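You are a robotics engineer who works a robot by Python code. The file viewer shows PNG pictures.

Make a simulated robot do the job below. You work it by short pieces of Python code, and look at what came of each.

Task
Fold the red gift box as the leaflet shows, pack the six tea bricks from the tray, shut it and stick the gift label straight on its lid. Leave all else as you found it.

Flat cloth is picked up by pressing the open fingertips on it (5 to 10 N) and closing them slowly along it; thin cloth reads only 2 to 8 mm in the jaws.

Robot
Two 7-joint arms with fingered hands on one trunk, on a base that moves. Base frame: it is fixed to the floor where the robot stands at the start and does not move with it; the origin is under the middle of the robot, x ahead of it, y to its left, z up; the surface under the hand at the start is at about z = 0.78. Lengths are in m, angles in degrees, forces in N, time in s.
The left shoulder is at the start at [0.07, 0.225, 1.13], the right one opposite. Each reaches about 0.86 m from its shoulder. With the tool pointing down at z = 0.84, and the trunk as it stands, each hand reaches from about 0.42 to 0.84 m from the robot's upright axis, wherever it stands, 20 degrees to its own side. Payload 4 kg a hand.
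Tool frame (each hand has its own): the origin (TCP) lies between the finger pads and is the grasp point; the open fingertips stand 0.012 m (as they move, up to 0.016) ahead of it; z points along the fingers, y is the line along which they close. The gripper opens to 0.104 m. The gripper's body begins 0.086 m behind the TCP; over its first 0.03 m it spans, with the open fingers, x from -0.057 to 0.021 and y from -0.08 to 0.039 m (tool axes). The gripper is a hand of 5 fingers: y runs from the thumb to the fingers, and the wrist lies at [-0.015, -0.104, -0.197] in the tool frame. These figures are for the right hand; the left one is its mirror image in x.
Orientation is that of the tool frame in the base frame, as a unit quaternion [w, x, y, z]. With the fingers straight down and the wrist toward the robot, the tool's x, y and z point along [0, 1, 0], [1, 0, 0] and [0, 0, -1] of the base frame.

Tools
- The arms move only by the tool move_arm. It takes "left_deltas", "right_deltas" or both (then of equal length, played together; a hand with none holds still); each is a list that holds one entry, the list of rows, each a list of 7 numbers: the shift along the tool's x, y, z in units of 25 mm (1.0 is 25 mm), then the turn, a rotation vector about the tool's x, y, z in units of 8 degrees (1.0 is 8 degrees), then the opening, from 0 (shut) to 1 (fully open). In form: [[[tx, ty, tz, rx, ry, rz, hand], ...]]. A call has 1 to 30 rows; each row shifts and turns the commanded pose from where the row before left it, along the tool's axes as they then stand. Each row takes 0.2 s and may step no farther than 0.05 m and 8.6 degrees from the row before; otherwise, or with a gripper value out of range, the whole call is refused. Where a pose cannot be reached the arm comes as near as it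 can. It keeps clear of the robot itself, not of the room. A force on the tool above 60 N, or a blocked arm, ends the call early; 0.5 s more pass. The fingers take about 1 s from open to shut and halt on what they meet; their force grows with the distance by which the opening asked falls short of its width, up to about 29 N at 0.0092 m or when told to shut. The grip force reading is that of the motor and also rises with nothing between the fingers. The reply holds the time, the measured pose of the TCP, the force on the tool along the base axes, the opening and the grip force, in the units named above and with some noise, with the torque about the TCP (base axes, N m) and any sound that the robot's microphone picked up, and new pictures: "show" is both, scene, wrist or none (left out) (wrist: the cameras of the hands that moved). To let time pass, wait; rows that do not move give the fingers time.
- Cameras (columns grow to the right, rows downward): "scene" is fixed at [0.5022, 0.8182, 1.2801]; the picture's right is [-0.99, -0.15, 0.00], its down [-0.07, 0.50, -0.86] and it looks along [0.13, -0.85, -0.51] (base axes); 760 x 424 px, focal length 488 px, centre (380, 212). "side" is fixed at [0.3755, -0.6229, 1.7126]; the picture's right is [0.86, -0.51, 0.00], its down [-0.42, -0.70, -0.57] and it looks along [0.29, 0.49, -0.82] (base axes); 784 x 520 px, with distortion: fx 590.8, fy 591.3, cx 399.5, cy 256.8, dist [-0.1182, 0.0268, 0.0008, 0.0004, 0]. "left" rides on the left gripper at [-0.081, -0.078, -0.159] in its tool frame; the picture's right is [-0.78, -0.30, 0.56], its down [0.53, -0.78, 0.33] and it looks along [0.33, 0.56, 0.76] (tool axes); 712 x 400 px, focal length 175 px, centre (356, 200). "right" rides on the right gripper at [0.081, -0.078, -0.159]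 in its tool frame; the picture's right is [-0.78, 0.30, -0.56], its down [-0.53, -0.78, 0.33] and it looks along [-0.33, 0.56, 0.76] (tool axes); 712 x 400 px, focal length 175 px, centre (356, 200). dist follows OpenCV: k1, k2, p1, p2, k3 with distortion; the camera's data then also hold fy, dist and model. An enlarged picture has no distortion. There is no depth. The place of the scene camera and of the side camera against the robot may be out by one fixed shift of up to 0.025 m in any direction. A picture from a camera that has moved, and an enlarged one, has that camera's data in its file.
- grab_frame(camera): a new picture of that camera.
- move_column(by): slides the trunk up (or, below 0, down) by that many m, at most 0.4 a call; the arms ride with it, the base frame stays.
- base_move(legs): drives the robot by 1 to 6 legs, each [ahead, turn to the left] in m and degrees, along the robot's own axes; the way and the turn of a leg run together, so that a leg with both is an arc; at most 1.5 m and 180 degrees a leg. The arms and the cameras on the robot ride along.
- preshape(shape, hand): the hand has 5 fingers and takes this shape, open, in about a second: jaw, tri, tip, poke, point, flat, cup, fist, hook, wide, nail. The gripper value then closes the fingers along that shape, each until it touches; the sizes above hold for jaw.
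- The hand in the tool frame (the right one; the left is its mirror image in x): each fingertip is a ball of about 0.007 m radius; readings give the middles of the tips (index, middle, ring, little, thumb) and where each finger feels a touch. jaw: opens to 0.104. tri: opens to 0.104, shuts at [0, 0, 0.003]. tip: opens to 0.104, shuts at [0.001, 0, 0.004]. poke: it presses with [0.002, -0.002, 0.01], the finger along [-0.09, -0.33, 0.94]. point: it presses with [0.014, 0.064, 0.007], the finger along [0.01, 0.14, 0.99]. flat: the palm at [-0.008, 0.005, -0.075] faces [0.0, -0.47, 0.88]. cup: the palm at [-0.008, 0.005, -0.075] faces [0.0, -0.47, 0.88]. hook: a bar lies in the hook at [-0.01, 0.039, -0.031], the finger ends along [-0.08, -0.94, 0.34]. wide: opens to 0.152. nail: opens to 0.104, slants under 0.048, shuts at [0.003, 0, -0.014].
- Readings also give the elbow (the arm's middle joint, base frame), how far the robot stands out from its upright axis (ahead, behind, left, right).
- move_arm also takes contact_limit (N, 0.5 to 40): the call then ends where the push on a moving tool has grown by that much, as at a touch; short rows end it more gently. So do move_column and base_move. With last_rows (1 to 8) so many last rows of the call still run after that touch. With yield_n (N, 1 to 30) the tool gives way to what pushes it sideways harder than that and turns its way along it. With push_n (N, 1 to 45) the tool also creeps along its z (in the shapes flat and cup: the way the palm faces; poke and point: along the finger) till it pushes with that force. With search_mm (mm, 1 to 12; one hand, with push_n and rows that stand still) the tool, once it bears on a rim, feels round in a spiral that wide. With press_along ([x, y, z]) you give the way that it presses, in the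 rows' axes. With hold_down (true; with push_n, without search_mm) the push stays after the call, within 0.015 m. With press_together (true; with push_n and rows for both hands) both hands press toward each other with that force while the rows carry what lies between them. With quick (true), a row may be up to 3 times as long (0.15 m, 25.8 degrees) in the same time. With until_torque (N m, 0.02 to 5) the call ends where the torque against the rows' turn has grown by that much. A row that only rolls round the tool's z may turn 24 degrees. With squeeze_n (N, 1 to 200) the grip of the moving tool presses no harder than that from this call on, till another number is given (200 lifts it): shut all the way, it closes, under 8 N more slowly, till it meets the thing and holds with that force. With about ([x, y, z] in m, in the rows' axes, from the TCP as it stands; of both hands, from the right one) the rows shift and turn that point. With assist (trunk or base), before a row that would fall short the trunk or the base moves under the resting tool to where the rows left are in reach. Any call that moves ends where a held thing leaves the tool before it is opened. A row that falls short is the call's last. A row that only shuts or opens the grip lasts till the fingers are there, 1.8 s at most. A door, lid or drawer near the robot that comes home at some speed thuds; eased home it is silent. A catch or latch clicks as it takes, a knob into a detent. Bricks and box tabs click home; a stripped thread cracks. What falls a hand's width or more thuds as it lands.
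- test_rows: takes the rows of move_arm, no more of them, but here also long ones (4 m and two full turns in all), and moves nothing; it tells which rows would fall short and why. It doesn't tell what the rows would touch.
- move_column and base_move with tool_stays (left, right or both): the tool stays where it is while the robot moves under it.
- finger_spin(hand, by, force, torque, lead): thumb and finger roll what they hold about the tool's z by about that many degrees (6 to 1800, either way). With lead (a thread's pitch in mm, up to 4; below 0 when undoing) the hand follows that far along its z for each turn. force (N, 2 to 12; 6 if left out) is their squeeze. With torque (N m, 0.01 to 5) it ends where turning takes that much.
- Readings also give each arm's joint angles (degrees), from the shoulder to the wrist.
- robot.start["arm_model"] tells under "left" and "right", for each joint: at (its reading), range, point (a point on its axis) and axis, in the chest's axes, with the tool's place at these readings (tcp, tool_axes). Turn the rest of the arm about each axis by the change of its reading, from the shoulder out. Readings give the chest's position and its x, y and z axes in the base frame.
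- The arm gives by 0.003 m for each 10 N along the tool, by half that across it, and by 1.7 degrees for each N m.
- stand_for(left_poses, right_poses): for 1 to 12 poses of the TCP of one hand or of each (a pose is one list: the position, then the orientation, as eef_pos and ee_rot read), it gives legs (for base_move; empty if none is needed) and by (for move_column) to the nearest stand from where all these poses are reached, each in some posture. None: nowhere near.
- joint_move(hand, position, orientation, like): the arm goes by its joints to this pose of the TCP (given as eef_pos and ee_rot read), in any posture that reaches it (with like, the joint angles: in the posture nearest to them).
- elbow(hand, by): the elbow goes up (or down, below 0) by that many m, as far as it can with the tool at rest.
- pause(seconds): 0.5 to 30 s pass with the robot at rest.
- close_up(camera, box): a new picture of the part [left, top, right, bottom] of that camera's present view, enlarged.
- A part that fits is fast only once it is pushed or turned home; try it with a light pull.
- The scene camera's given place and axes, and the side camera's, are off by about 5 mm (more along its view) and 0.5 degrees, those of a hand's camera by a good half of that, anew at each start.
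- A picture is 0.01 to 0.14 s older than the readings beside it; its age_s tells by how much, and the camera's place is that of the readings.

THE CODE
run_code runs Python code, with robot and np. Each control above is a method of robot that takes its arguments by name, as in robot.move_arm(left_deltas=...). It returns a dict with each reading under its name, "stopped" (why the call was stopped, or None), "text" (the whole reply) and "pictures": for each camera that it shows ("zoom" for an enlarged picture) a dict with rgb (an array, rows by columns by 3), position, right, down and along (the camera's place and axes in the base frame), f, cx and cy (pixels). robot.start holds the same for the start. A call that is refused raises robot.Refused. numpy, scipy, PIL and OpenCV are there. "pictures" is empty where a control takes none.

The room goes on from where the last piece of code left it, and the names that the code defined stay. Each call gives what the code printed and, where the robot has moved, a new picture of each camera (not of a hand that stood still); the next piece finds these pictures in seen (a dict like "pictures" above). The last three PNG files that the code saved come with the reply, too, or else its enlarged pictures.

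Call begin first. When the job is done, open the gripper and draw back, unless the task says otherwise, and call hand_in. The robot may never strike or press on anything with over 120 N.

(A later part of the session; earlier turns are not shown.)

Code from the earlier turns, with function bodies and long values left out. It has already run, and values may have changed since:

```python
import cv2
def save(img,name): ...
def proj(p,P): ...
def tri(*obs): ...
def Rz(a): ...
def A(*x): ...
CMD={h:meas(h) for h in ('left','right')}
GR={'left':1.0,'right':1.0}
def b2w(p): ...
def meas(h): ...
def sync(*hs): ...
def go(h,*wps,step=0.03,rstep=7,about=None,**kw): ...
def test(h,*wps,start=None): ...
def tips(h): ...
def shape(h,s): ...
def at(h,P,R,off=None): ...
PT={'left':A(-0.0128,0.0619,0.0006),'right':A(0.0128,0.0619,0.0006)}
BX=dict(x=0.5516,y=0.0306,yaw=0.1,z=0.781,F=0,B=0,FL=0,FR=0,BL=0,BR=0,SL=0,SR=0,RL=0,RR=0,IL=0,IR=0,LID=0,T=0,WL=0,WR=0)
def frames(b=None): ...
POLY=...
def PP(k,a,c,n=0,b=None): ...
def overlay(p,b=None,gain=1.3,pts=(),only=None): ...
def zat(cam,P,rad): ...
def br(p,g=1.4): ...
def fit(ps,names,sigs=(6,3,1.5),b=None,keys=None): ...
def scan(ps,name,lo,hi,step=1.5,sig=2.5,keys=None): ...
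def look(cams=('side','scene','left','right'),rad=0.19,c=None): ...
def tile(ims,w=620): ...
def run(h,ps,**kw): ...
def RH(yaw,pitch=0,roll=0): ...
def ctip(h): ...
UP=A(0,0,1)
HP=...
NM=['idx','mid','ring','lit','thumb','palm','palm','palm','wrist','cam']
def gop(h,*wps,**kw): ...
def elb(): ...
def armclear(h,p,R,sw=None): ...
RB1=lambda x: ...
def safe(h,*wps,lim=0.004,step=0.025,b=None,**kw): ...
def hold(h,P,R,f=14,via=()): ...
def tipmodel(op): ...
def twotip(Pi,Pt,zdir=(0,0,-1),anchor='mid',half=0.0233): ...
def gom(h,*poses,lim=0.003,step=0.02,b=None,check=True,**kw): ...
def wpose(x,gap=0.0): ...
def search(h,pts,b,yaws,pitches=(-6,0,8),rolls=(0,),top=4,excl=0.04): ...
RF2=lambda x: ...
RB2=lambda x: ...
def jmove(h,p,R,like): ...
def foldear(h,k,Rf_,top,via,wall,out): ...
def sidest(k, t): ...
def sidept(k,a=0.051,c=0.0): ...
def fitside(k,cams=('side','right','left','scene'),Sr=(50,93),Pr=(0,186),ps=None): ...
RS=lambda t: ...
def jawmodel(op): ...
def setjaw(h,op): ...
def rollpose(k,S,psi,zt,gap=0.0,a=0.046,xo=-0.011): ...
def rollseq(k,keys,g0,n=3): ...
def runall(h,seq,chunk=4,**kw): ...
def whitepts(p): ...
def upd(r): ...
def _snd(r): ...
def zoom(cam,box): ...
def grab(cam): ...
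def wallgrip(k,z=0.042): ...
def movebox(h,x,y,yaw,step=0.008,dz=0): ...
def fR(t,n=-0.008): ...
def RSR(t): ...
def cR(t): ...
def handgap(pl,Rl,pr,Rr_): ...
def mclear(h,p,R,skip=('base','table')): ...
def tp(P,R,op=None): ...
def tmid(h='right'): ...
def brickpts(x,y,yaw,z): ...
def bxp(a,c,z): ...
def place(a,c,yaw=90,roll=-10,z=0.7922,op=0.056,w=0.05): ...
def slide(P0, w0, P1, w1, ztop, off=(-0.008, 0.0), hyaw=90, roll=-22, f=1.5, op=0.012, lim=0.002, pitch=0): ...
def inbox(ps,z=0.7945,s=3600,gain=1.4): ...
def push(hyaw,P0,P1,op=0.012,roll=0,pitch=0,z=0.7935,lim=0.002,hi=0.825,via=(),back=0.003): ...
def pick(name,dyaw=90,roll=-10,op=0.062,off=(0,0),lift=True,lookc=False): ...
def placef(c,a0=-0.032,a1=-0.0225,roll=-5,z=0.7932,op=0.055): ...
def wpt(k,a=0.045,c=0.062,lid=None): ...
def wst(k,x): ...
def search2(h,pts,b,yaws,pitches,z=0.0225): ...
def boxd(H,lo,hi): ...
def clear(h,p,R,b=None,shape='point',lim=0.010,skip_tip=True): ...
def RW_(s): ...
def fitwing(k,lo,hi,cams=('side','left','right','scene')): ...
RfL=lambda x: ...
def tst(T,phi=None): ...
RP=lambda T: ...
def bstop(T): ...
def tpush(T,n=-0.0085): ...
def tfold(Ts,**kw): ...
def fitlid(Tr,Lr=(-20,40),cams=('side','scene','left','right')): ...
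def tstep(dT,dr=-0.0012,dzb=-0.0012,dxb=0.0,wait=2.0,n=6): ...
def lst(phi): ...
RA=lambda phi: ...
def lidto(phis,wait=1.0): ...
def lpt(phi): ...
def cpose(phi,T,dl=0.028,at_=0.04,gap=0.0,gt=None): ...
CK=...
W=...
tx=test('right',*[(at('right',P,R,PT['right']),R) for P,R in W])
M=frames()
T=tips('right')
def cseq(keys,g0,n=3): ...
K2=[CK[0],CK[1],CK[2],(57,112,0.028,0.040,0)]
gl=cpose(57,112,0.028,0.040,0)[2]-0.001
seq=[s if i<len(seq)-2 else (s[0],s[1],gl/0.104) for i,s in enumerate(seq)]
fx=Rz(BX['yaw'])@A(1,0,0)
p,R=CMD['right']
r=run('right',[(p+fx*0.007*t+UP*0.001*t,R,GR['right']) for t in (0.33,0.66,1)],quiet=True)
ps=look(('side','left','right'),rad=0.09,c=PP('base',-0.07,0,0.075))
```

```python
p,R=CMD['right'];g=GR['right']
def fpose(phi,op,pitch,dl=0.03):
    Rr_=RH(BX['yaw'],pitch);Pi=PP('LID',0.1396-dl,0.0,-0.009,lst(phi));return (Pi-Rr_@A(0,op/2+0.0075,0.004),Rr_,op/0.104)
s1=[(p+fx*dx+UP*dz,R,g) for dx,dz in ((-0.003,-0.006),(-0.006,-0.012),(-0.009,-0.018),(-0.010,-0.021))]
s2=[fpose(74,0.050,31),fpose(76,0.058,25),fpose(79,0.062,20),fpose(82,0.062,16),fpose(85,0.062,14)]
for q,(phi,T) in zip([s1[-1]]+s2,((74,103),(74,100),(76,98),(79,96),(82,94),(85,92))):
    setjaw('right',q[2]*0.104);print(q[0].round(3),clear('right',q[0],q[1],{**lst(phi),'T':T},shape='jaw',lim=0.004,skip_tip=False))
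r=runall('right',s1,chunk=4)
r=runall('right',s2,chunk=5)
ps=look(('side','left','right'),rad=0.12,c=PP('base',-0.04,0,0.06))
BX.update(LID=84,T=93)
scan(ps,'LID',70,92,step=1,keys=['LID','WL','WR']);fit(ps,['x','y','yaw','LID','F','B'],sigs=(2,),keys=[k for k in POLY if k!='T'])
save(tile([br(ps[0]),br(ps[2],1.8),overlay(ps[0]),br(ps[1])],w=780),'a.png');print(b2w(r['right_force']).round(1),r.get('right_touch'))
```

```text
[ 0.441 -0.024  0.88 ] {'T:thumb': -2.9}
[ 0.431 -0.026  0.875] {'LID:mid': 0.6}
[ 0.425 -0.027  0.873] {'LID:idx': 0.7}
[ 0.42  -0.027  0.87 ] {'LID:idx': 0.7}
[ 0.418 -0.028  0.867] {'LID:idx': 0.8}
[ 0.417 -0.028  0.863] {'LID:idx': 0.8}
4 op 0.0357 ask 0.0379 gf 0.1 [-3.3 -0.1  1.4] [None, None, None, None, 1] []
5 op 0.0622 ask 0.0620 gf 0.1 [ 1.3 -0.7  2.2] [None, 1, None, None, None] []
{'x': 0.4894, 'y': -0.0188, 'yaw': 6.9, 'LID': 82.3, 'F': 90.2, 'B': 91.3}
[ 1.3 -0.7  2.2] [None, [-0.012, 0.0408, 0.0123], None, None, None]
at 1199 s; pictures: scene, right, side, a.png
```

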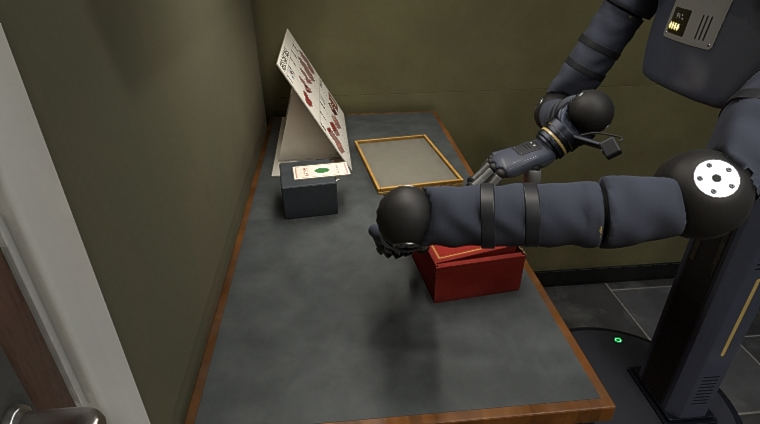

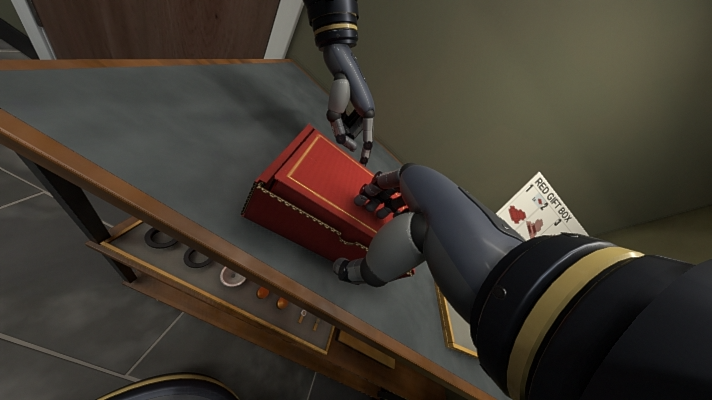

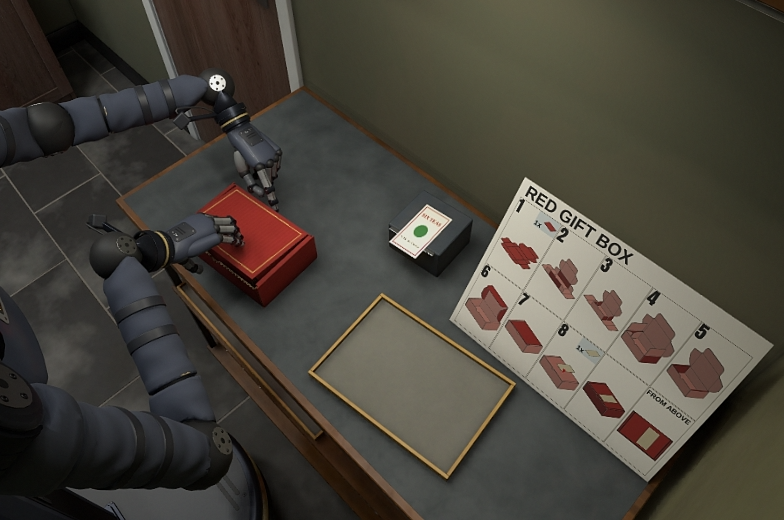

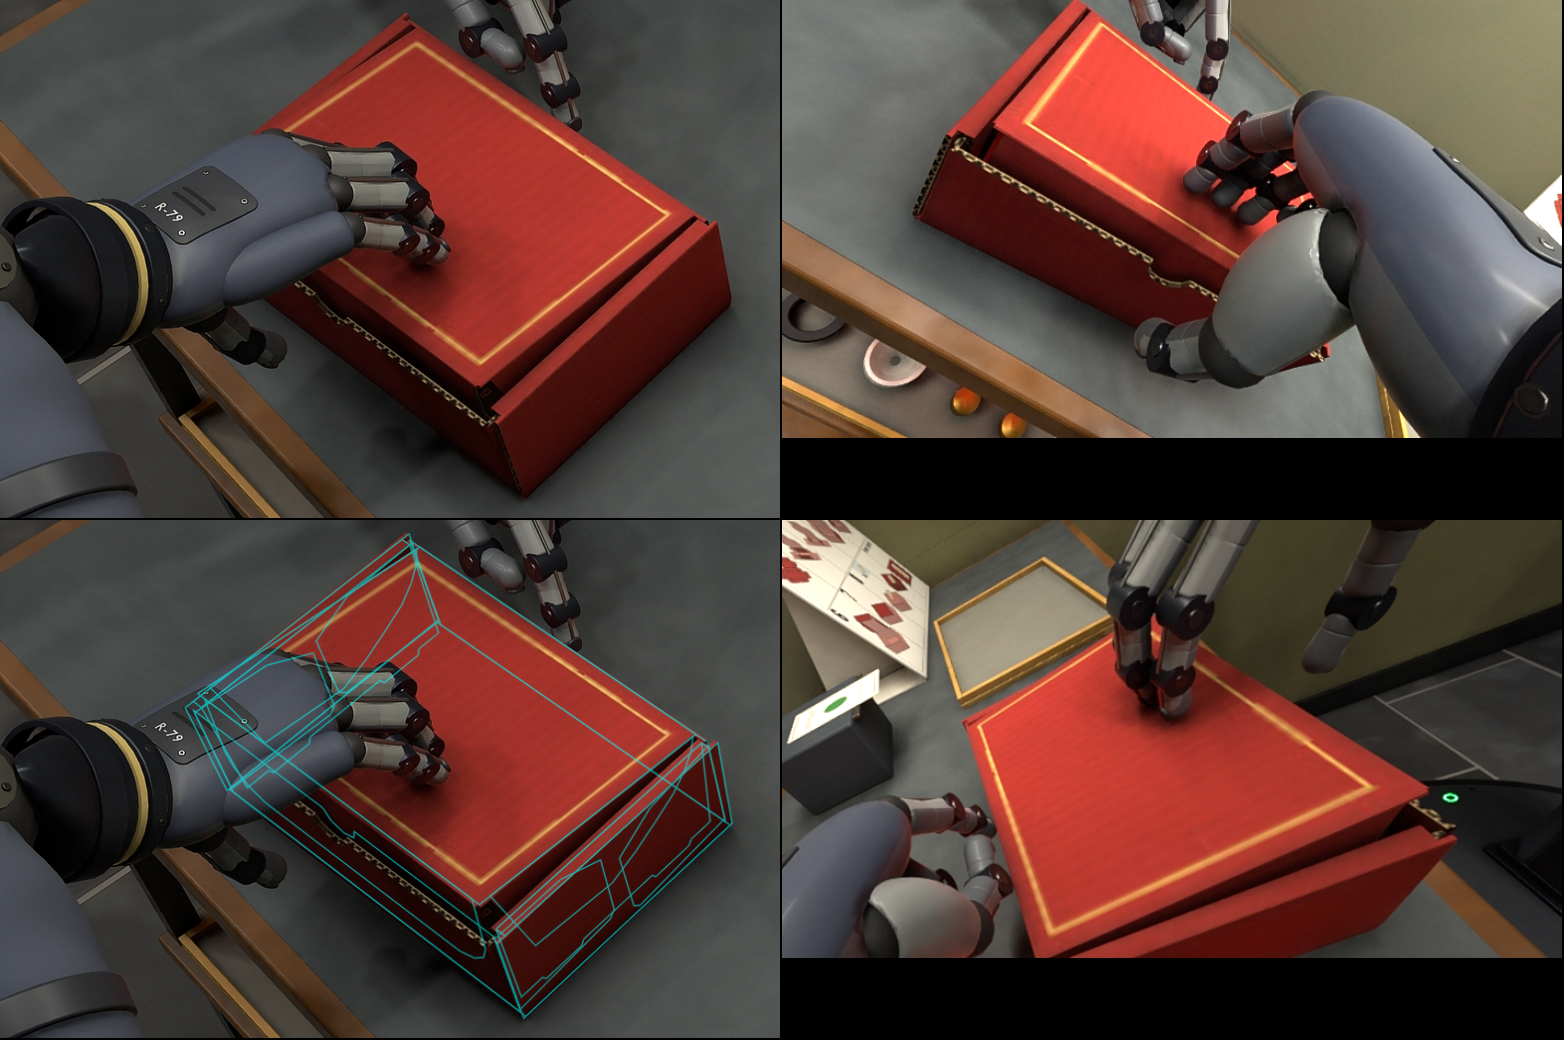

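```python
p,R=CMD['right']
for i in range(1,9):
    r=run('right',[(p-UP*0.002*i+fx*0.0003*i,R,GR['right'])]*2,quiet=True);F=b2w(r['right_force']);print(i,meas('right')[0].round(4),F.round(1))
    if F[2]>6: break
ps=look(('side','left','right'),rad=0.12,c=PP('base',-0.04,0,0.06))
scan(ps,'LID',80,95,step=0.5,keys=['LID']);fit(ps,['x','y','yaw','LID','F','B'],sigs=(2,),keys=[k for k in POLY if k!='T'])
save(tile([br(ps[0]),br(ps[2],1.8),overlay(ps[0]),br(ps[1])],w=780),'a.png')
```

```text
1 [ 0.4194 -0.0269  0.8597] [1.  0.4 0.7]
2 [ 0.4194 -0.0275  0.8583] [-0.3 -0.   1.3]
3 [ 0.4183 -0.0275  0.8566] [0.6 0.3 0.1]
4 [ 0.4189 -0.0274  0.8546] [-0.6  0.7  1.1]
5 [ 0.4196 -0.0276  0.852 ] [-0.5  0.4  1.4]
6 [ 0.4202 -0.0277  0.85  ] [0.1 0.4 1.9]
7 [ 0.4208 -0.0265  0.851 ] [0.1 0.2 3.1]
8 [ 0.4213 -0.027   0.8483] [-0.6 -2.5  5.5]
{'x': 0.4894, 'y': -0.0189, 'yaw': 7.1, 'LID': 90.6, 'F': 87.4, 'B': 90.3}
at 1204 s; pictures: scene, right, side, a.png
```

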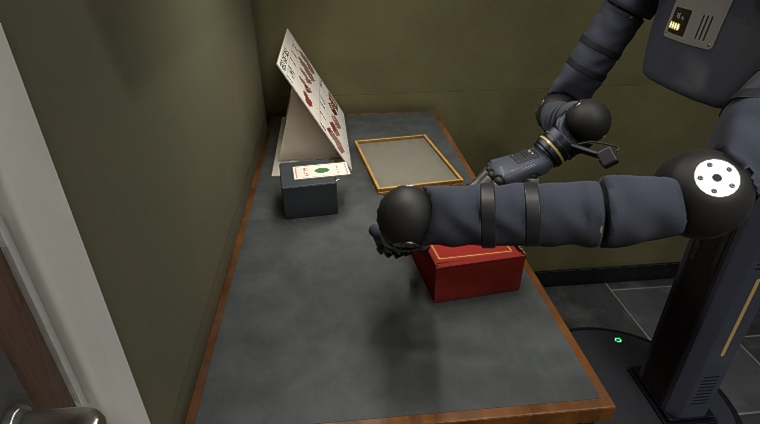

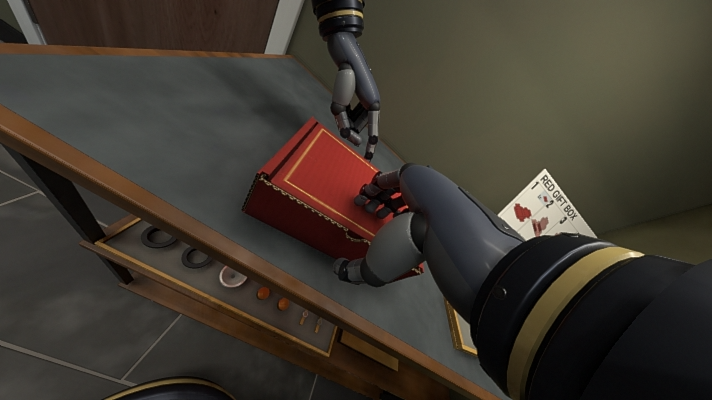

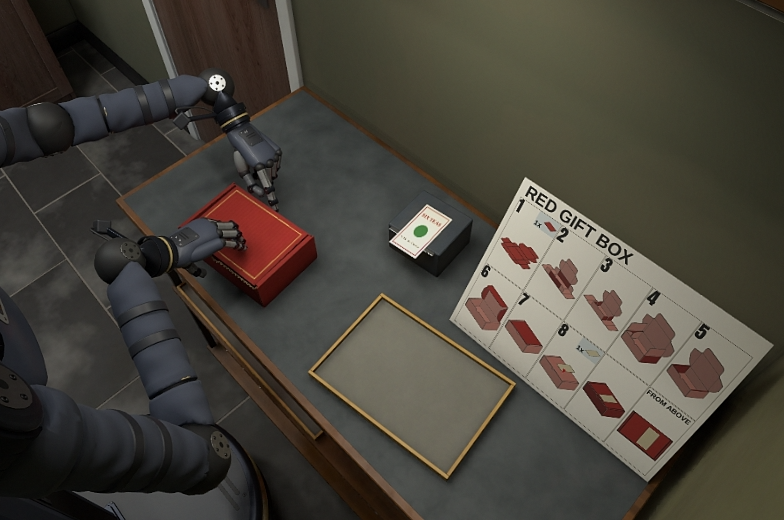

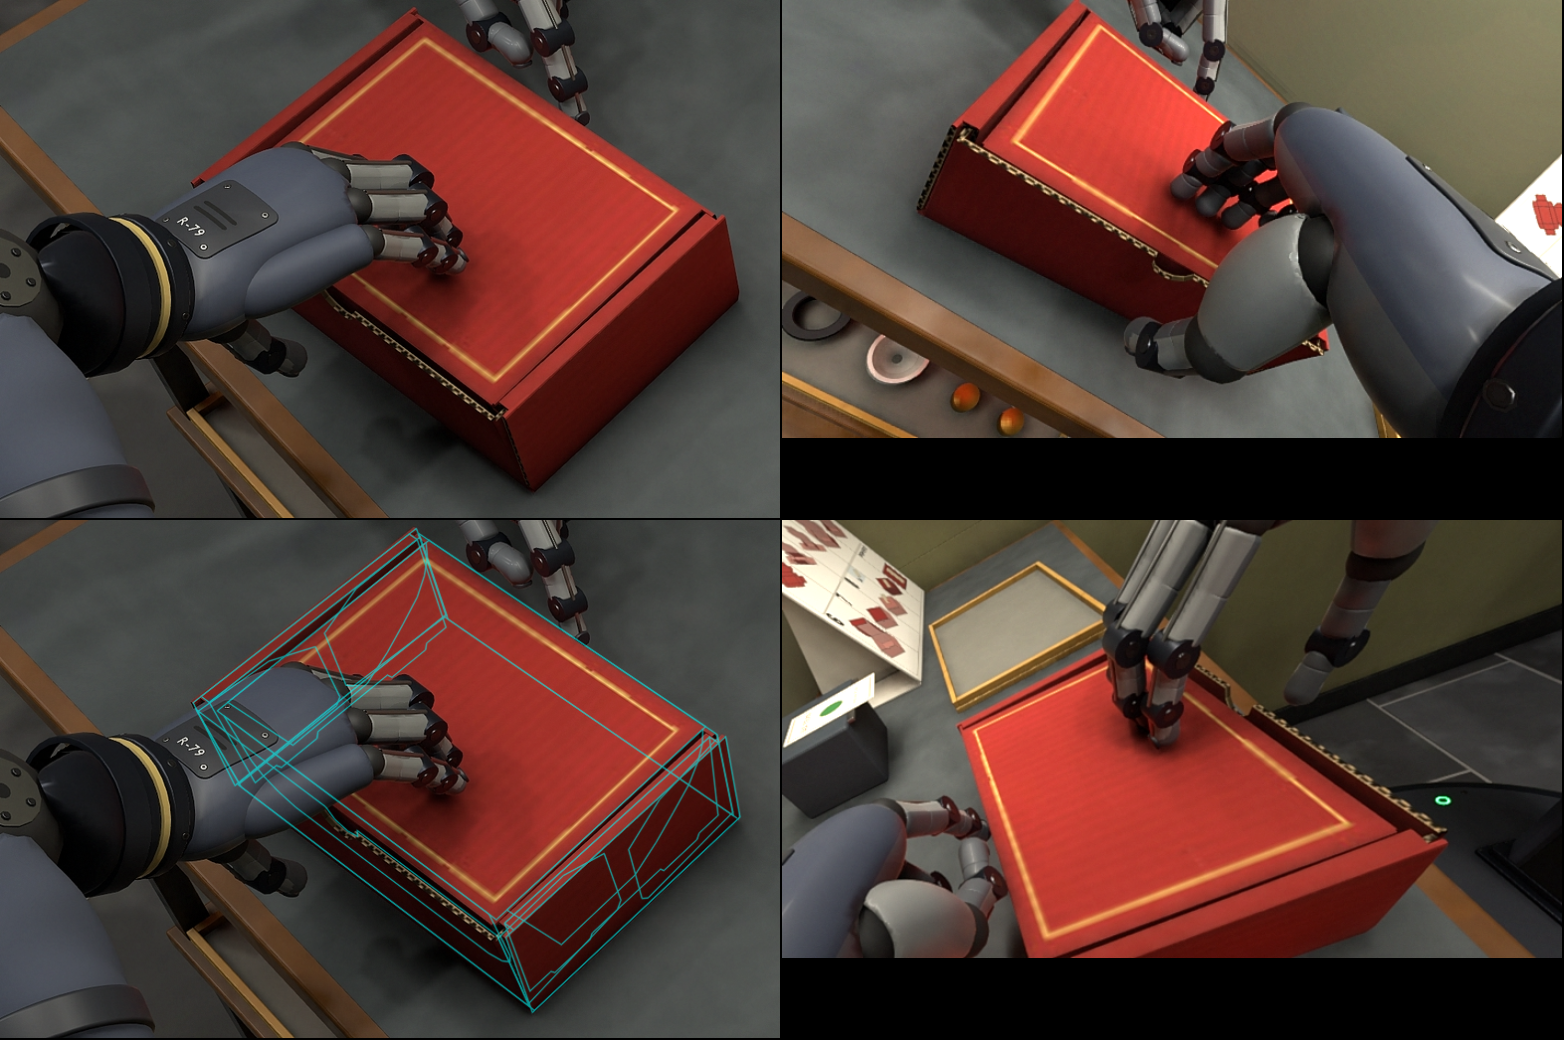

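```python
BX['T']=90
P=ctip('left');gop('left',(P+A(0.015,0,0),),step=0.005,quiet=True)
safe('left',(P+A(0.015,0.02,0.09),),(A(0.55,0.20,0.93),RH(-70,15)),(A(0.46,0.24,0.90),RH(-60,25)),lim=0.002)
r=upd(robot.pause(seconds=22));print(b2w(r['right_force']).round(1))
p,R=CMD['right'];go('right',(p+0.008*UP,R),step=0.002,quiet=True);go('right',(p+0.05*UP,R),step=0.01,quiet=True)
r=upd(robot.pause(seconds=3))
def fitshut():
    ps=look(('side','scene','left','right'),rad=0.13,c=PP('base',-0.01,0,0.05))
    scan(ps,'LID',70,95,step=0.5,keys=['LID']);fit(ps,['x','y','yaw','LID','F','B'],sigs=(2,1.2),keys=['base','F','B','LID','SL','SR','RL','RR']);return ps
ps=fitshut();save(tile([br(p,1.5) for p in ps],w=780),'a.png')
```

```text
[-0.6 -0.4  6.9]
{'x': 0.4892, 'y': -0.0183, 'yaw': 7.1, 'LID': 92.9, 'F': 88.9, 'B': 90.5}
at 1237 s; pictures: scene, right, left, side, a.png
```

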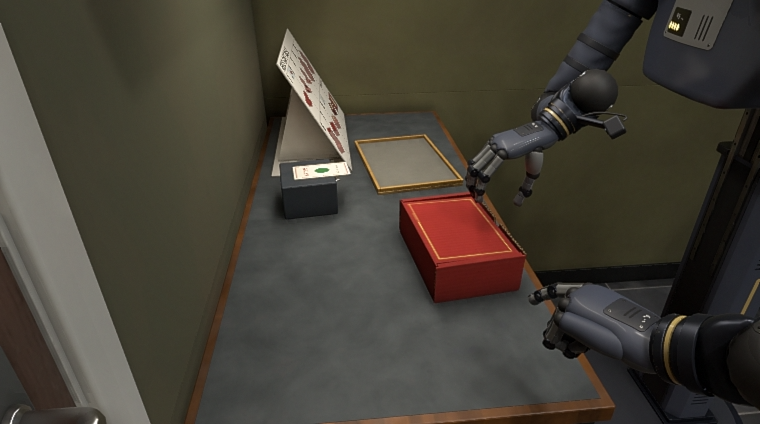

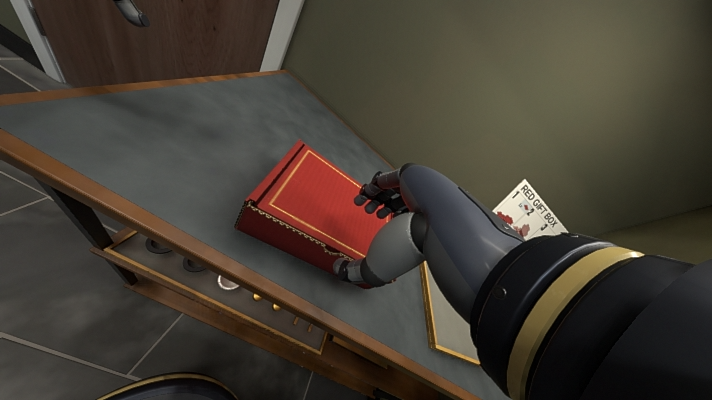

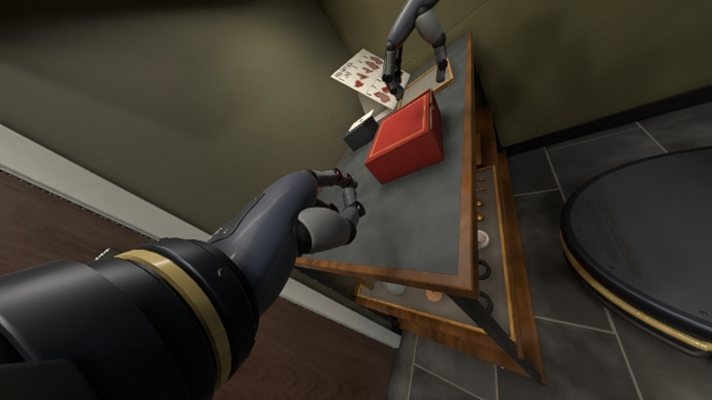

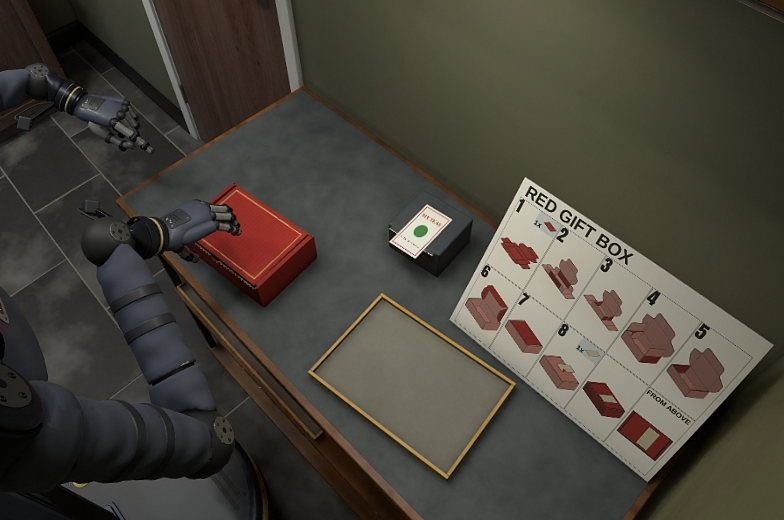

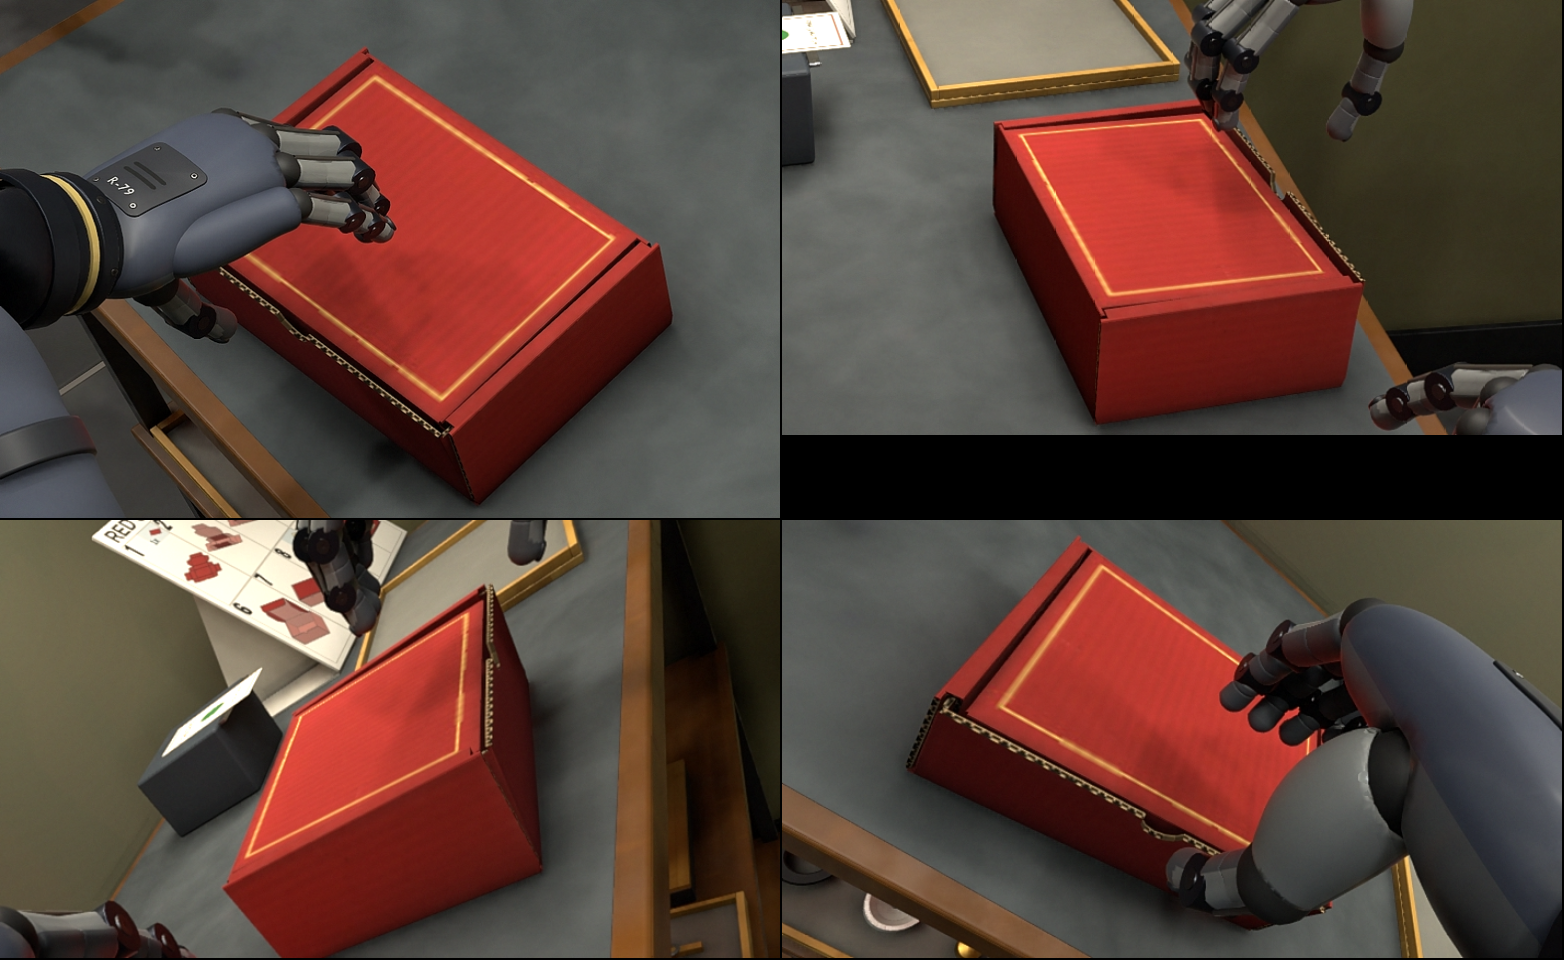

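```python
gom('right',(A(0.45,-0.10,0.93),RH(15,10)))
a=zoom('side',[520,320,720,480]);b=zoom('side',[370,180,490,285]);c=zat('scene',A(0.72,-0.24,0.84),0.06);d=zat('right',A(0.72,-0.24,0.84),0.08)
PA,PB,PC,PD=a,b,c,d
save(br(a,1.2),'a.png');save(tile([br(b,1.3),br(c,1.3),br(d,1.3),br(zat('left',A(0.72,-0.24,0.84),0.06),1.3)],w=780),'b.png')
```

```text
at 1239 s; pictures: scene, right, side, a.png, b.png
```

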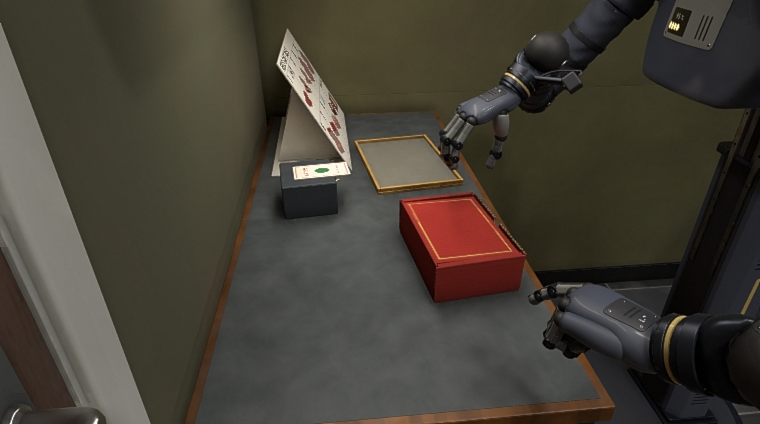

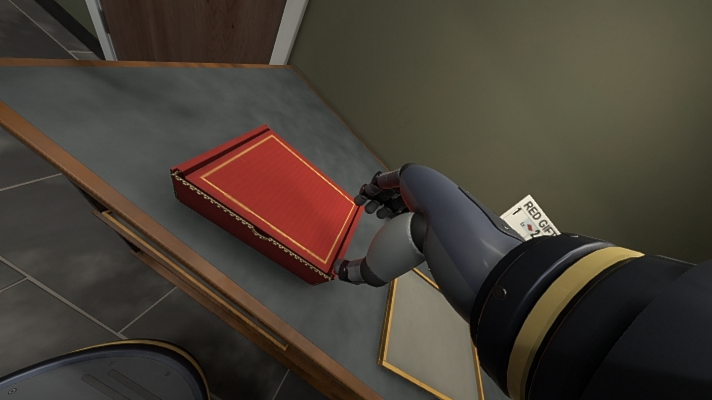

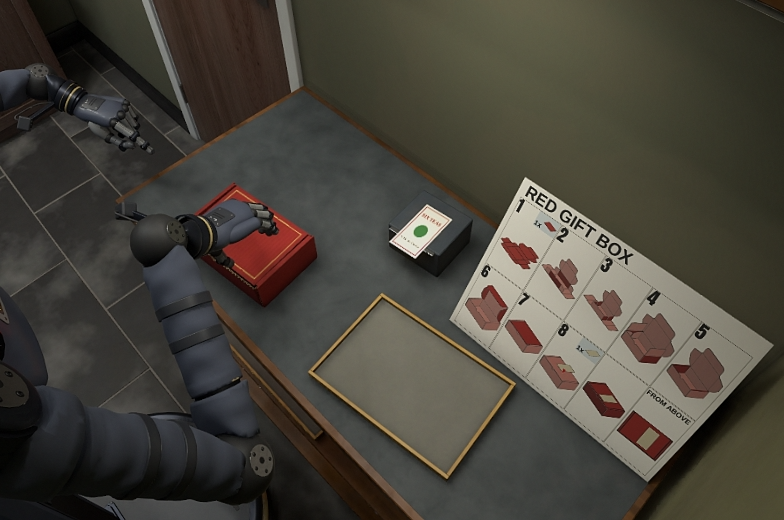

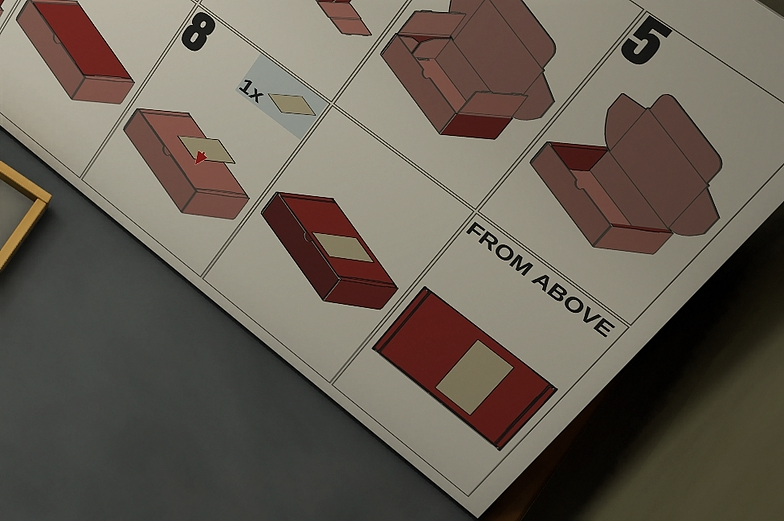

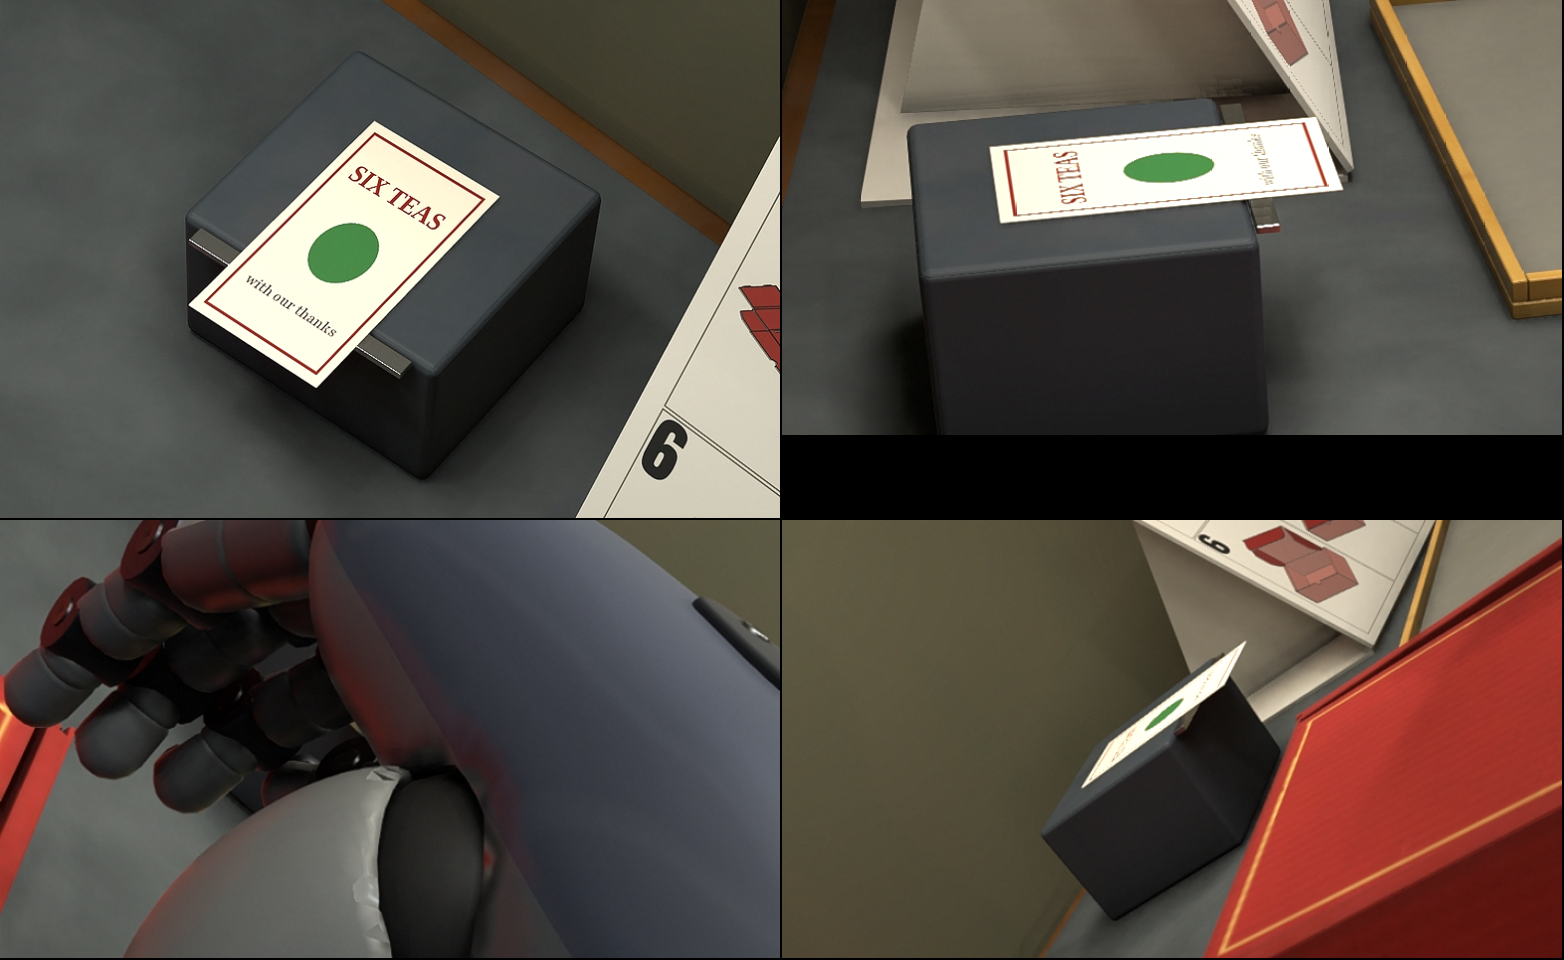

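```python
def quad(p,seed,thr=150):
    im=p['rgb'].astype(int);m=((im.min(2)>thr)).astype(np.uint8)
    m=cv2.morphologyEx(m,cv2.MORPH_CLOSE,np.ones((9,9),np.uint8))
    cs,_=cv2.findContours(m,cv2.RETR_EXTERNAL,cv2.CHAIN_APPROX_NONE)
    c=max(cs,key=lambda c:cv2.pointPolygonTest(cv2.convexHull(c),tuple(map(float,seed)),True)+1e-5*cv2.contourArea(c))
    hull=cv2.convexHull(c)
    for e in np.arange(0.01,0.1,0.005):
        q=cv2.approxPolyDP(hull,e*cv2.arcLength(hull,True),True)
        if len(q)==4: break
    q=q[:,0].astype(float);pts=c[:,0].astype(float);L=[]
    for i in range(4):
        a,b=q[i],q[(i+1)%4];d=(b-a)/np.linalg.norm(b-a);t=(pts-a)@d;n=np.abs((pts-a)@A(-d[1],d[0]));s=pts[(n<3)&(t>4)&(t<np.linalg.norm(b-a)-4)]
        c0=s.mean(0);v=np.linalg.svd(s-c0)[2][0];L.append((c0,v))
    out=[]
    for i in range(4):
        (c1,v1),(c2,v2)=L[i-1],L[i];t=np.linalg.solve(np.stack([v1,-v2],1),c2-c1);out.append(c1+t[0]*v1)
    return np.array(out)
def order(p,q,ref):
    uv=proj(p,ref);return np.array([q[np.linalg.norm(q-u,axis=1).argmin()] for u in uv])
ref=np.array([A(0.775,-0.21,0.857),A(0.78,-0.27,0.857),A(0.67,-0.282,0.862),A(0.665,-0.222,0.862)])
qb=order(PB,quad(PB,(345,252),130),ref);qc=order(PC,quad(PC,(378,163),150),ref)
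print(qb.round(1),qc.round(1))
LC=[]
for u,v in zip(qb,qc):
    t=tri((PB,u),(PC,v));print(t);LC.append(t[0] if isinstance(t,tuple) else t)
LC=np.array(LC);print([round(np.linalg.norm(LC[i]-LC[(i+1)%4]),4) for i in range(4)])
z=zoom('side',[608,395,690,470]);save(br(z,1.5),'a.png');PE=z
z2=zoom('side',[570,365,640,430]);save(br(z2,1.5),'b.png')
```

```text
[[375.7 121.6]
 [501.2 197.3]
 [317.5 389.3]
 [189.4 306.2]] [[213.  216.1]
 [203.  146.2]
 [548.1 183.7]
 [548.1 183.7]]
(array([ 0.7761, -0.2152,  0.8551]), [4.545075319235403e-05, 4.545075319240951e-05])
(array([ 0.7832, -0.274 ,  0.8541]), [0.0002925182325929266, 0.00029251823259273513])
(array([ 0.6697, -0.2782,  0.8353]), [0.00929387218030805, 0.009293872180308098])
(array([ 0.6626, -0.2284,  0.8551]), [8.802525432361845e-05, 8.802525432374326e-05])
[np.float64(0.0593), np.float64(0.1152), np.float64(0.0541), np.float64(0.1143)]
at 1239 s; pictures: a.png, b.png
```

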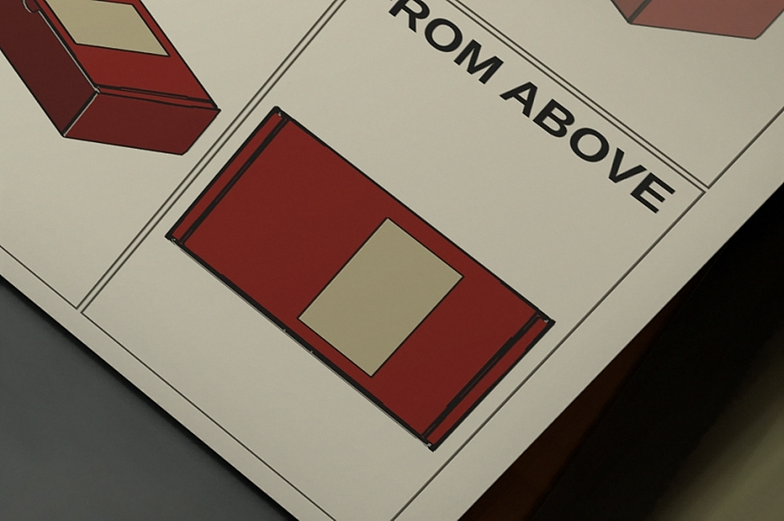

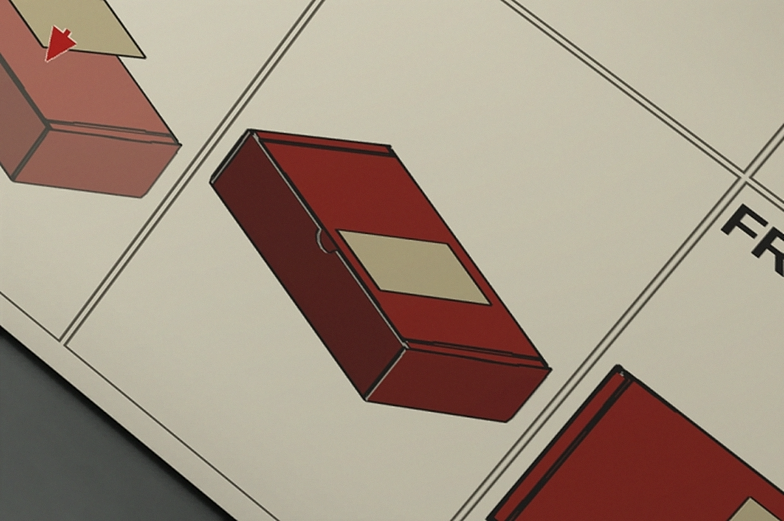

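```python
print(HP['jaw']);print(HP['point']); print(NM)
a=zat('side',A(0.72,-0.25,0.85),0.11); b=zat('scene',A(0.72,-0.25,0.83),0.09); c=grab('right')
save(a['rgb'],'a.png');save(b['rgb'],'b.png');save(c['rgb'],'c.png')
```

```text
[[(0.012, 0.03, -0.083, 0.011), (0.009000000000000001, 0.049, -0.03899999999999999, 0.009), (0.006, 0.0444, -0.015, 0.008), (0.006, 0.038, 0.004, 0.007)], [(-0.01, 0.032, -0.088, 0.011), (-0.010499999999999999, 0.049, -0.03899999999999999, 0.009), (-0.011, 0.0444, -0.015, 0.008), (-0.011, 0.038, 0.004, 0.007)], [(-0.03, 0.028, -0.088, 0.011), (-0.028999999999999998, 0.049, -0.043, 0.009), (-0.028, 0.0444, -0.019, 0.008), (-0.028, 0.038, 0.0, 0.007)], [(-0.047, 0.02, -0.09, 0.011), (-0.045, 0.044000000000000004, -0.057999999999999996, 0.009), (-0.043, 0.0444, -0.034, 0.008), (-0.043, 0.038, -0.015, 0.007)], [(0.005, -0.04, -0.105, 0.015), (0.002, -0.04925, -0.052, 0.013), (0.001, -0.053724999999999995, -0.017, 0.01), (0.0, -0.0385, 0.003, 0.008)], [(0.008, 0.022, -0.098, 0.016), (0.0, -0.055, -0.138, 0.02)], [(-0.02, 0.024, -0.098, 0.016), (-0.015, -0.055, -0.138, 0.02)], [(-0.043, 0.014, -0.098, 0.016), (-0.03, -0.055, -0.138, 0.02)], [(-0.015, -0.075, -0.158, 0.04), (-0.015, -0.104, -0.197, 0.042)], [(0.081, -0.078, -0.159, 0.02), (0.089, -0.092, -0.178, 0.02)]]
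[[(0.012, 0.03, -0.083, 0.011), (0.012, 0.054, -0.045, 0.009), (0.013, 0.059, -0.019, 0.008), (0.013, 0.062, 0.001, 0.007)], [(-0.01, 0.032, -0.088, 0.011), (-0.01, 0.03, -0.038, 0.009), (-0.009, 0.002, -0.036, 0.008), (-0.009, -0.007, -0.058, 0.007)], [(-0.03, 0.028, -0.088, 0.011), (-0.028, 0.024, -0.042, 0.009), (-0.026, -0.003, -0.04, 0.008), (-0.025, -0.01, -0.062, 0.007)], [(-0.047, 0.02, -0.09, 0.011), (-0.044, 0.015, -0.048, 0.009), (-0.04, -0.005, -0.046, 0.008), (-0.037, -0.011, -0.067, 0.007)], [(0.005, -0.04, -0.105, 0.015), (0.014, -0.024, -0.06, 0.013), (0.018, 0.003, -0.031, 0.01), (0.018, 0.031, -0.027, 0.008)], [(0.008, 0.022, -0.098, 0.016), (0.0, -0.055, -0.138, 0.02)], [(-0.02, 0.024, -0.098, 0.016), (-0.015, -0.055, -0.138, 0.02)], [(-0.043, 0.014, -0.098, 0.016), (-0.03, -0.055, -0.138, 0.02)], [(-0.015, -0.075, -0.158, 0.04), (-0.015, -0.104, -0.197, 0.042)], [(0.081, -0.078, -0.159, 0.02), (0.089, -0.092, -0.178, 0.02)]]
['idx', 'mid', 'ring', 'lit', 'thumb', 'palm', 'palm', 'palm', 'wrist', 'cam']
at 1239 s; pictures: a.png, b.png, c.png
```

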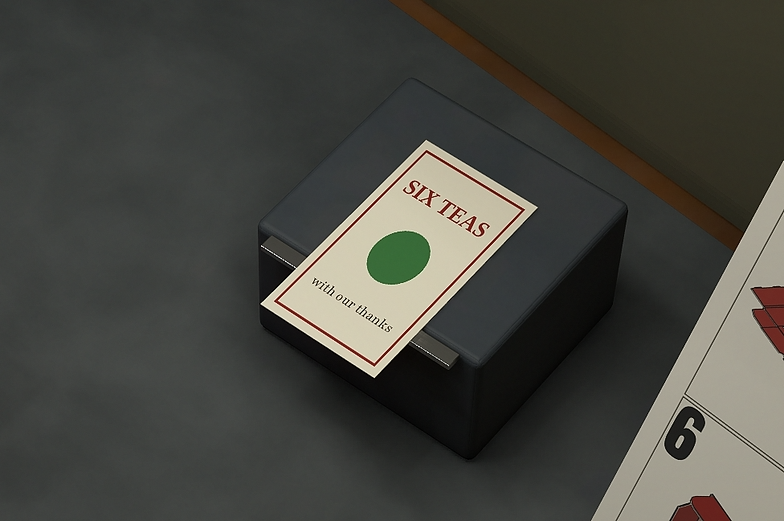

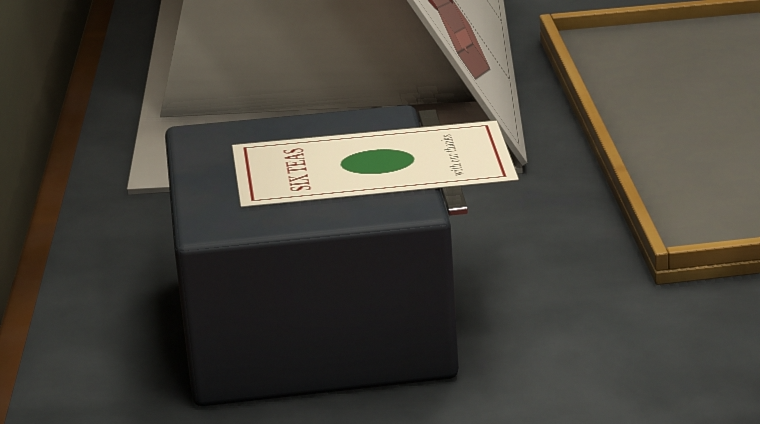

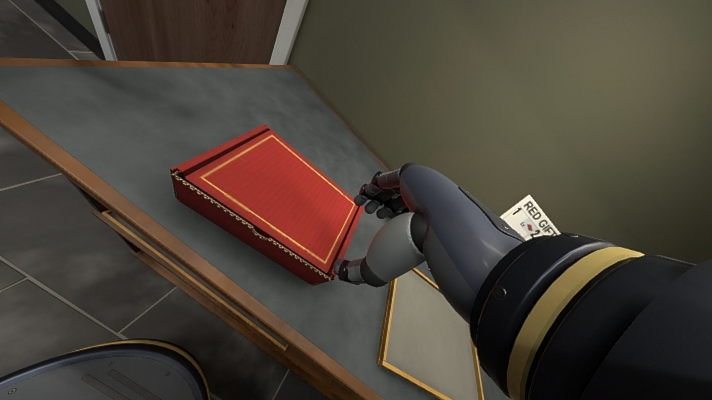

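```python
s=grab('side'); save(s['rgb'],'a.png')
try:
    print(type(PE), PE['rgb'].shape); save(PE['rgb'],'b.png')
except Exception as e: print(e)
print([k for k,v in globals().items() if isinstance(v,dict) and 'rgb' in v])
```

```text
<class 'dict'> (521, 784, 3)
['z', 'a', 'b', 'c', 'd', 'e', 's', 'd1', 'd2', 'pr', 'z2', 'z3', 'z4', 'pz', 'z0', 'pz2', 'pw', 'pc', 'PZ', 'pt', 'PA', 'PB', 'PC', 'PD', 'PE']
at 1239 s; pictures: a.png, b.png
```

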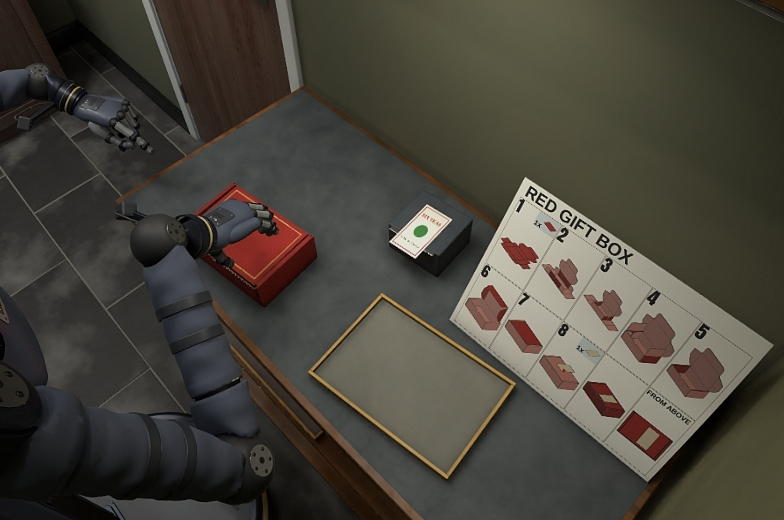

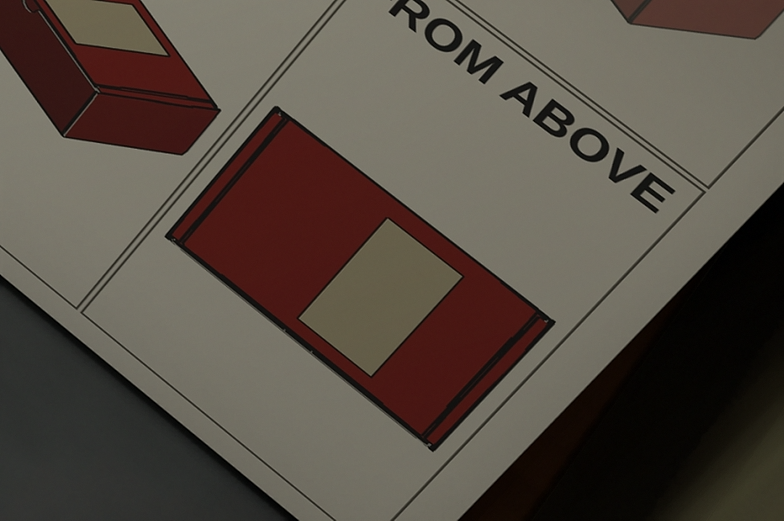

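```python
src=np.float32([(277,107),(553,322),(433,449),(167,237)])
dst=np.float32([(0.073,0.109),(0.073,-0.109),(-0.073,-0.109),(-0.073,0.109)])
Hh=cv2.getPerspectiveTransform(src,dst)
L=cv2.perspectiveTransform(np.float32([[(387,218),(463,277),(373,376),(299,318)]]),Hh)[0]
print(L.round(4),L.mean(0))
# rectified
S=3000
dst2=np.float32([((0.14-c)*S,(0.1-a)*S) for a,c in dst])
im=cv2.warpPerspective(PE['rgb'],cv2.getPerspectiveTransform(src,dst2),(int(.28*S),int(.2*S)),flags=cv2.INTER_CUBIC)
save(np.clip(im*1.7,0,255).astype(np.uint8),'a.png')
z8=zoom('side',[520,320,650,430]); save(np.clip(z8['rgb']*1.5,0,255).astype(np.uint8),'b.png')
```

```text
[[ 0.0564  0.0104]
 [ 0.0567 -0.0495]
 [-0.056  -0.0498]
 [-0.0565  0.01  ]] [ 0.0002 -0.0197]
at 1239 s; pictures: a.png, b.png
```

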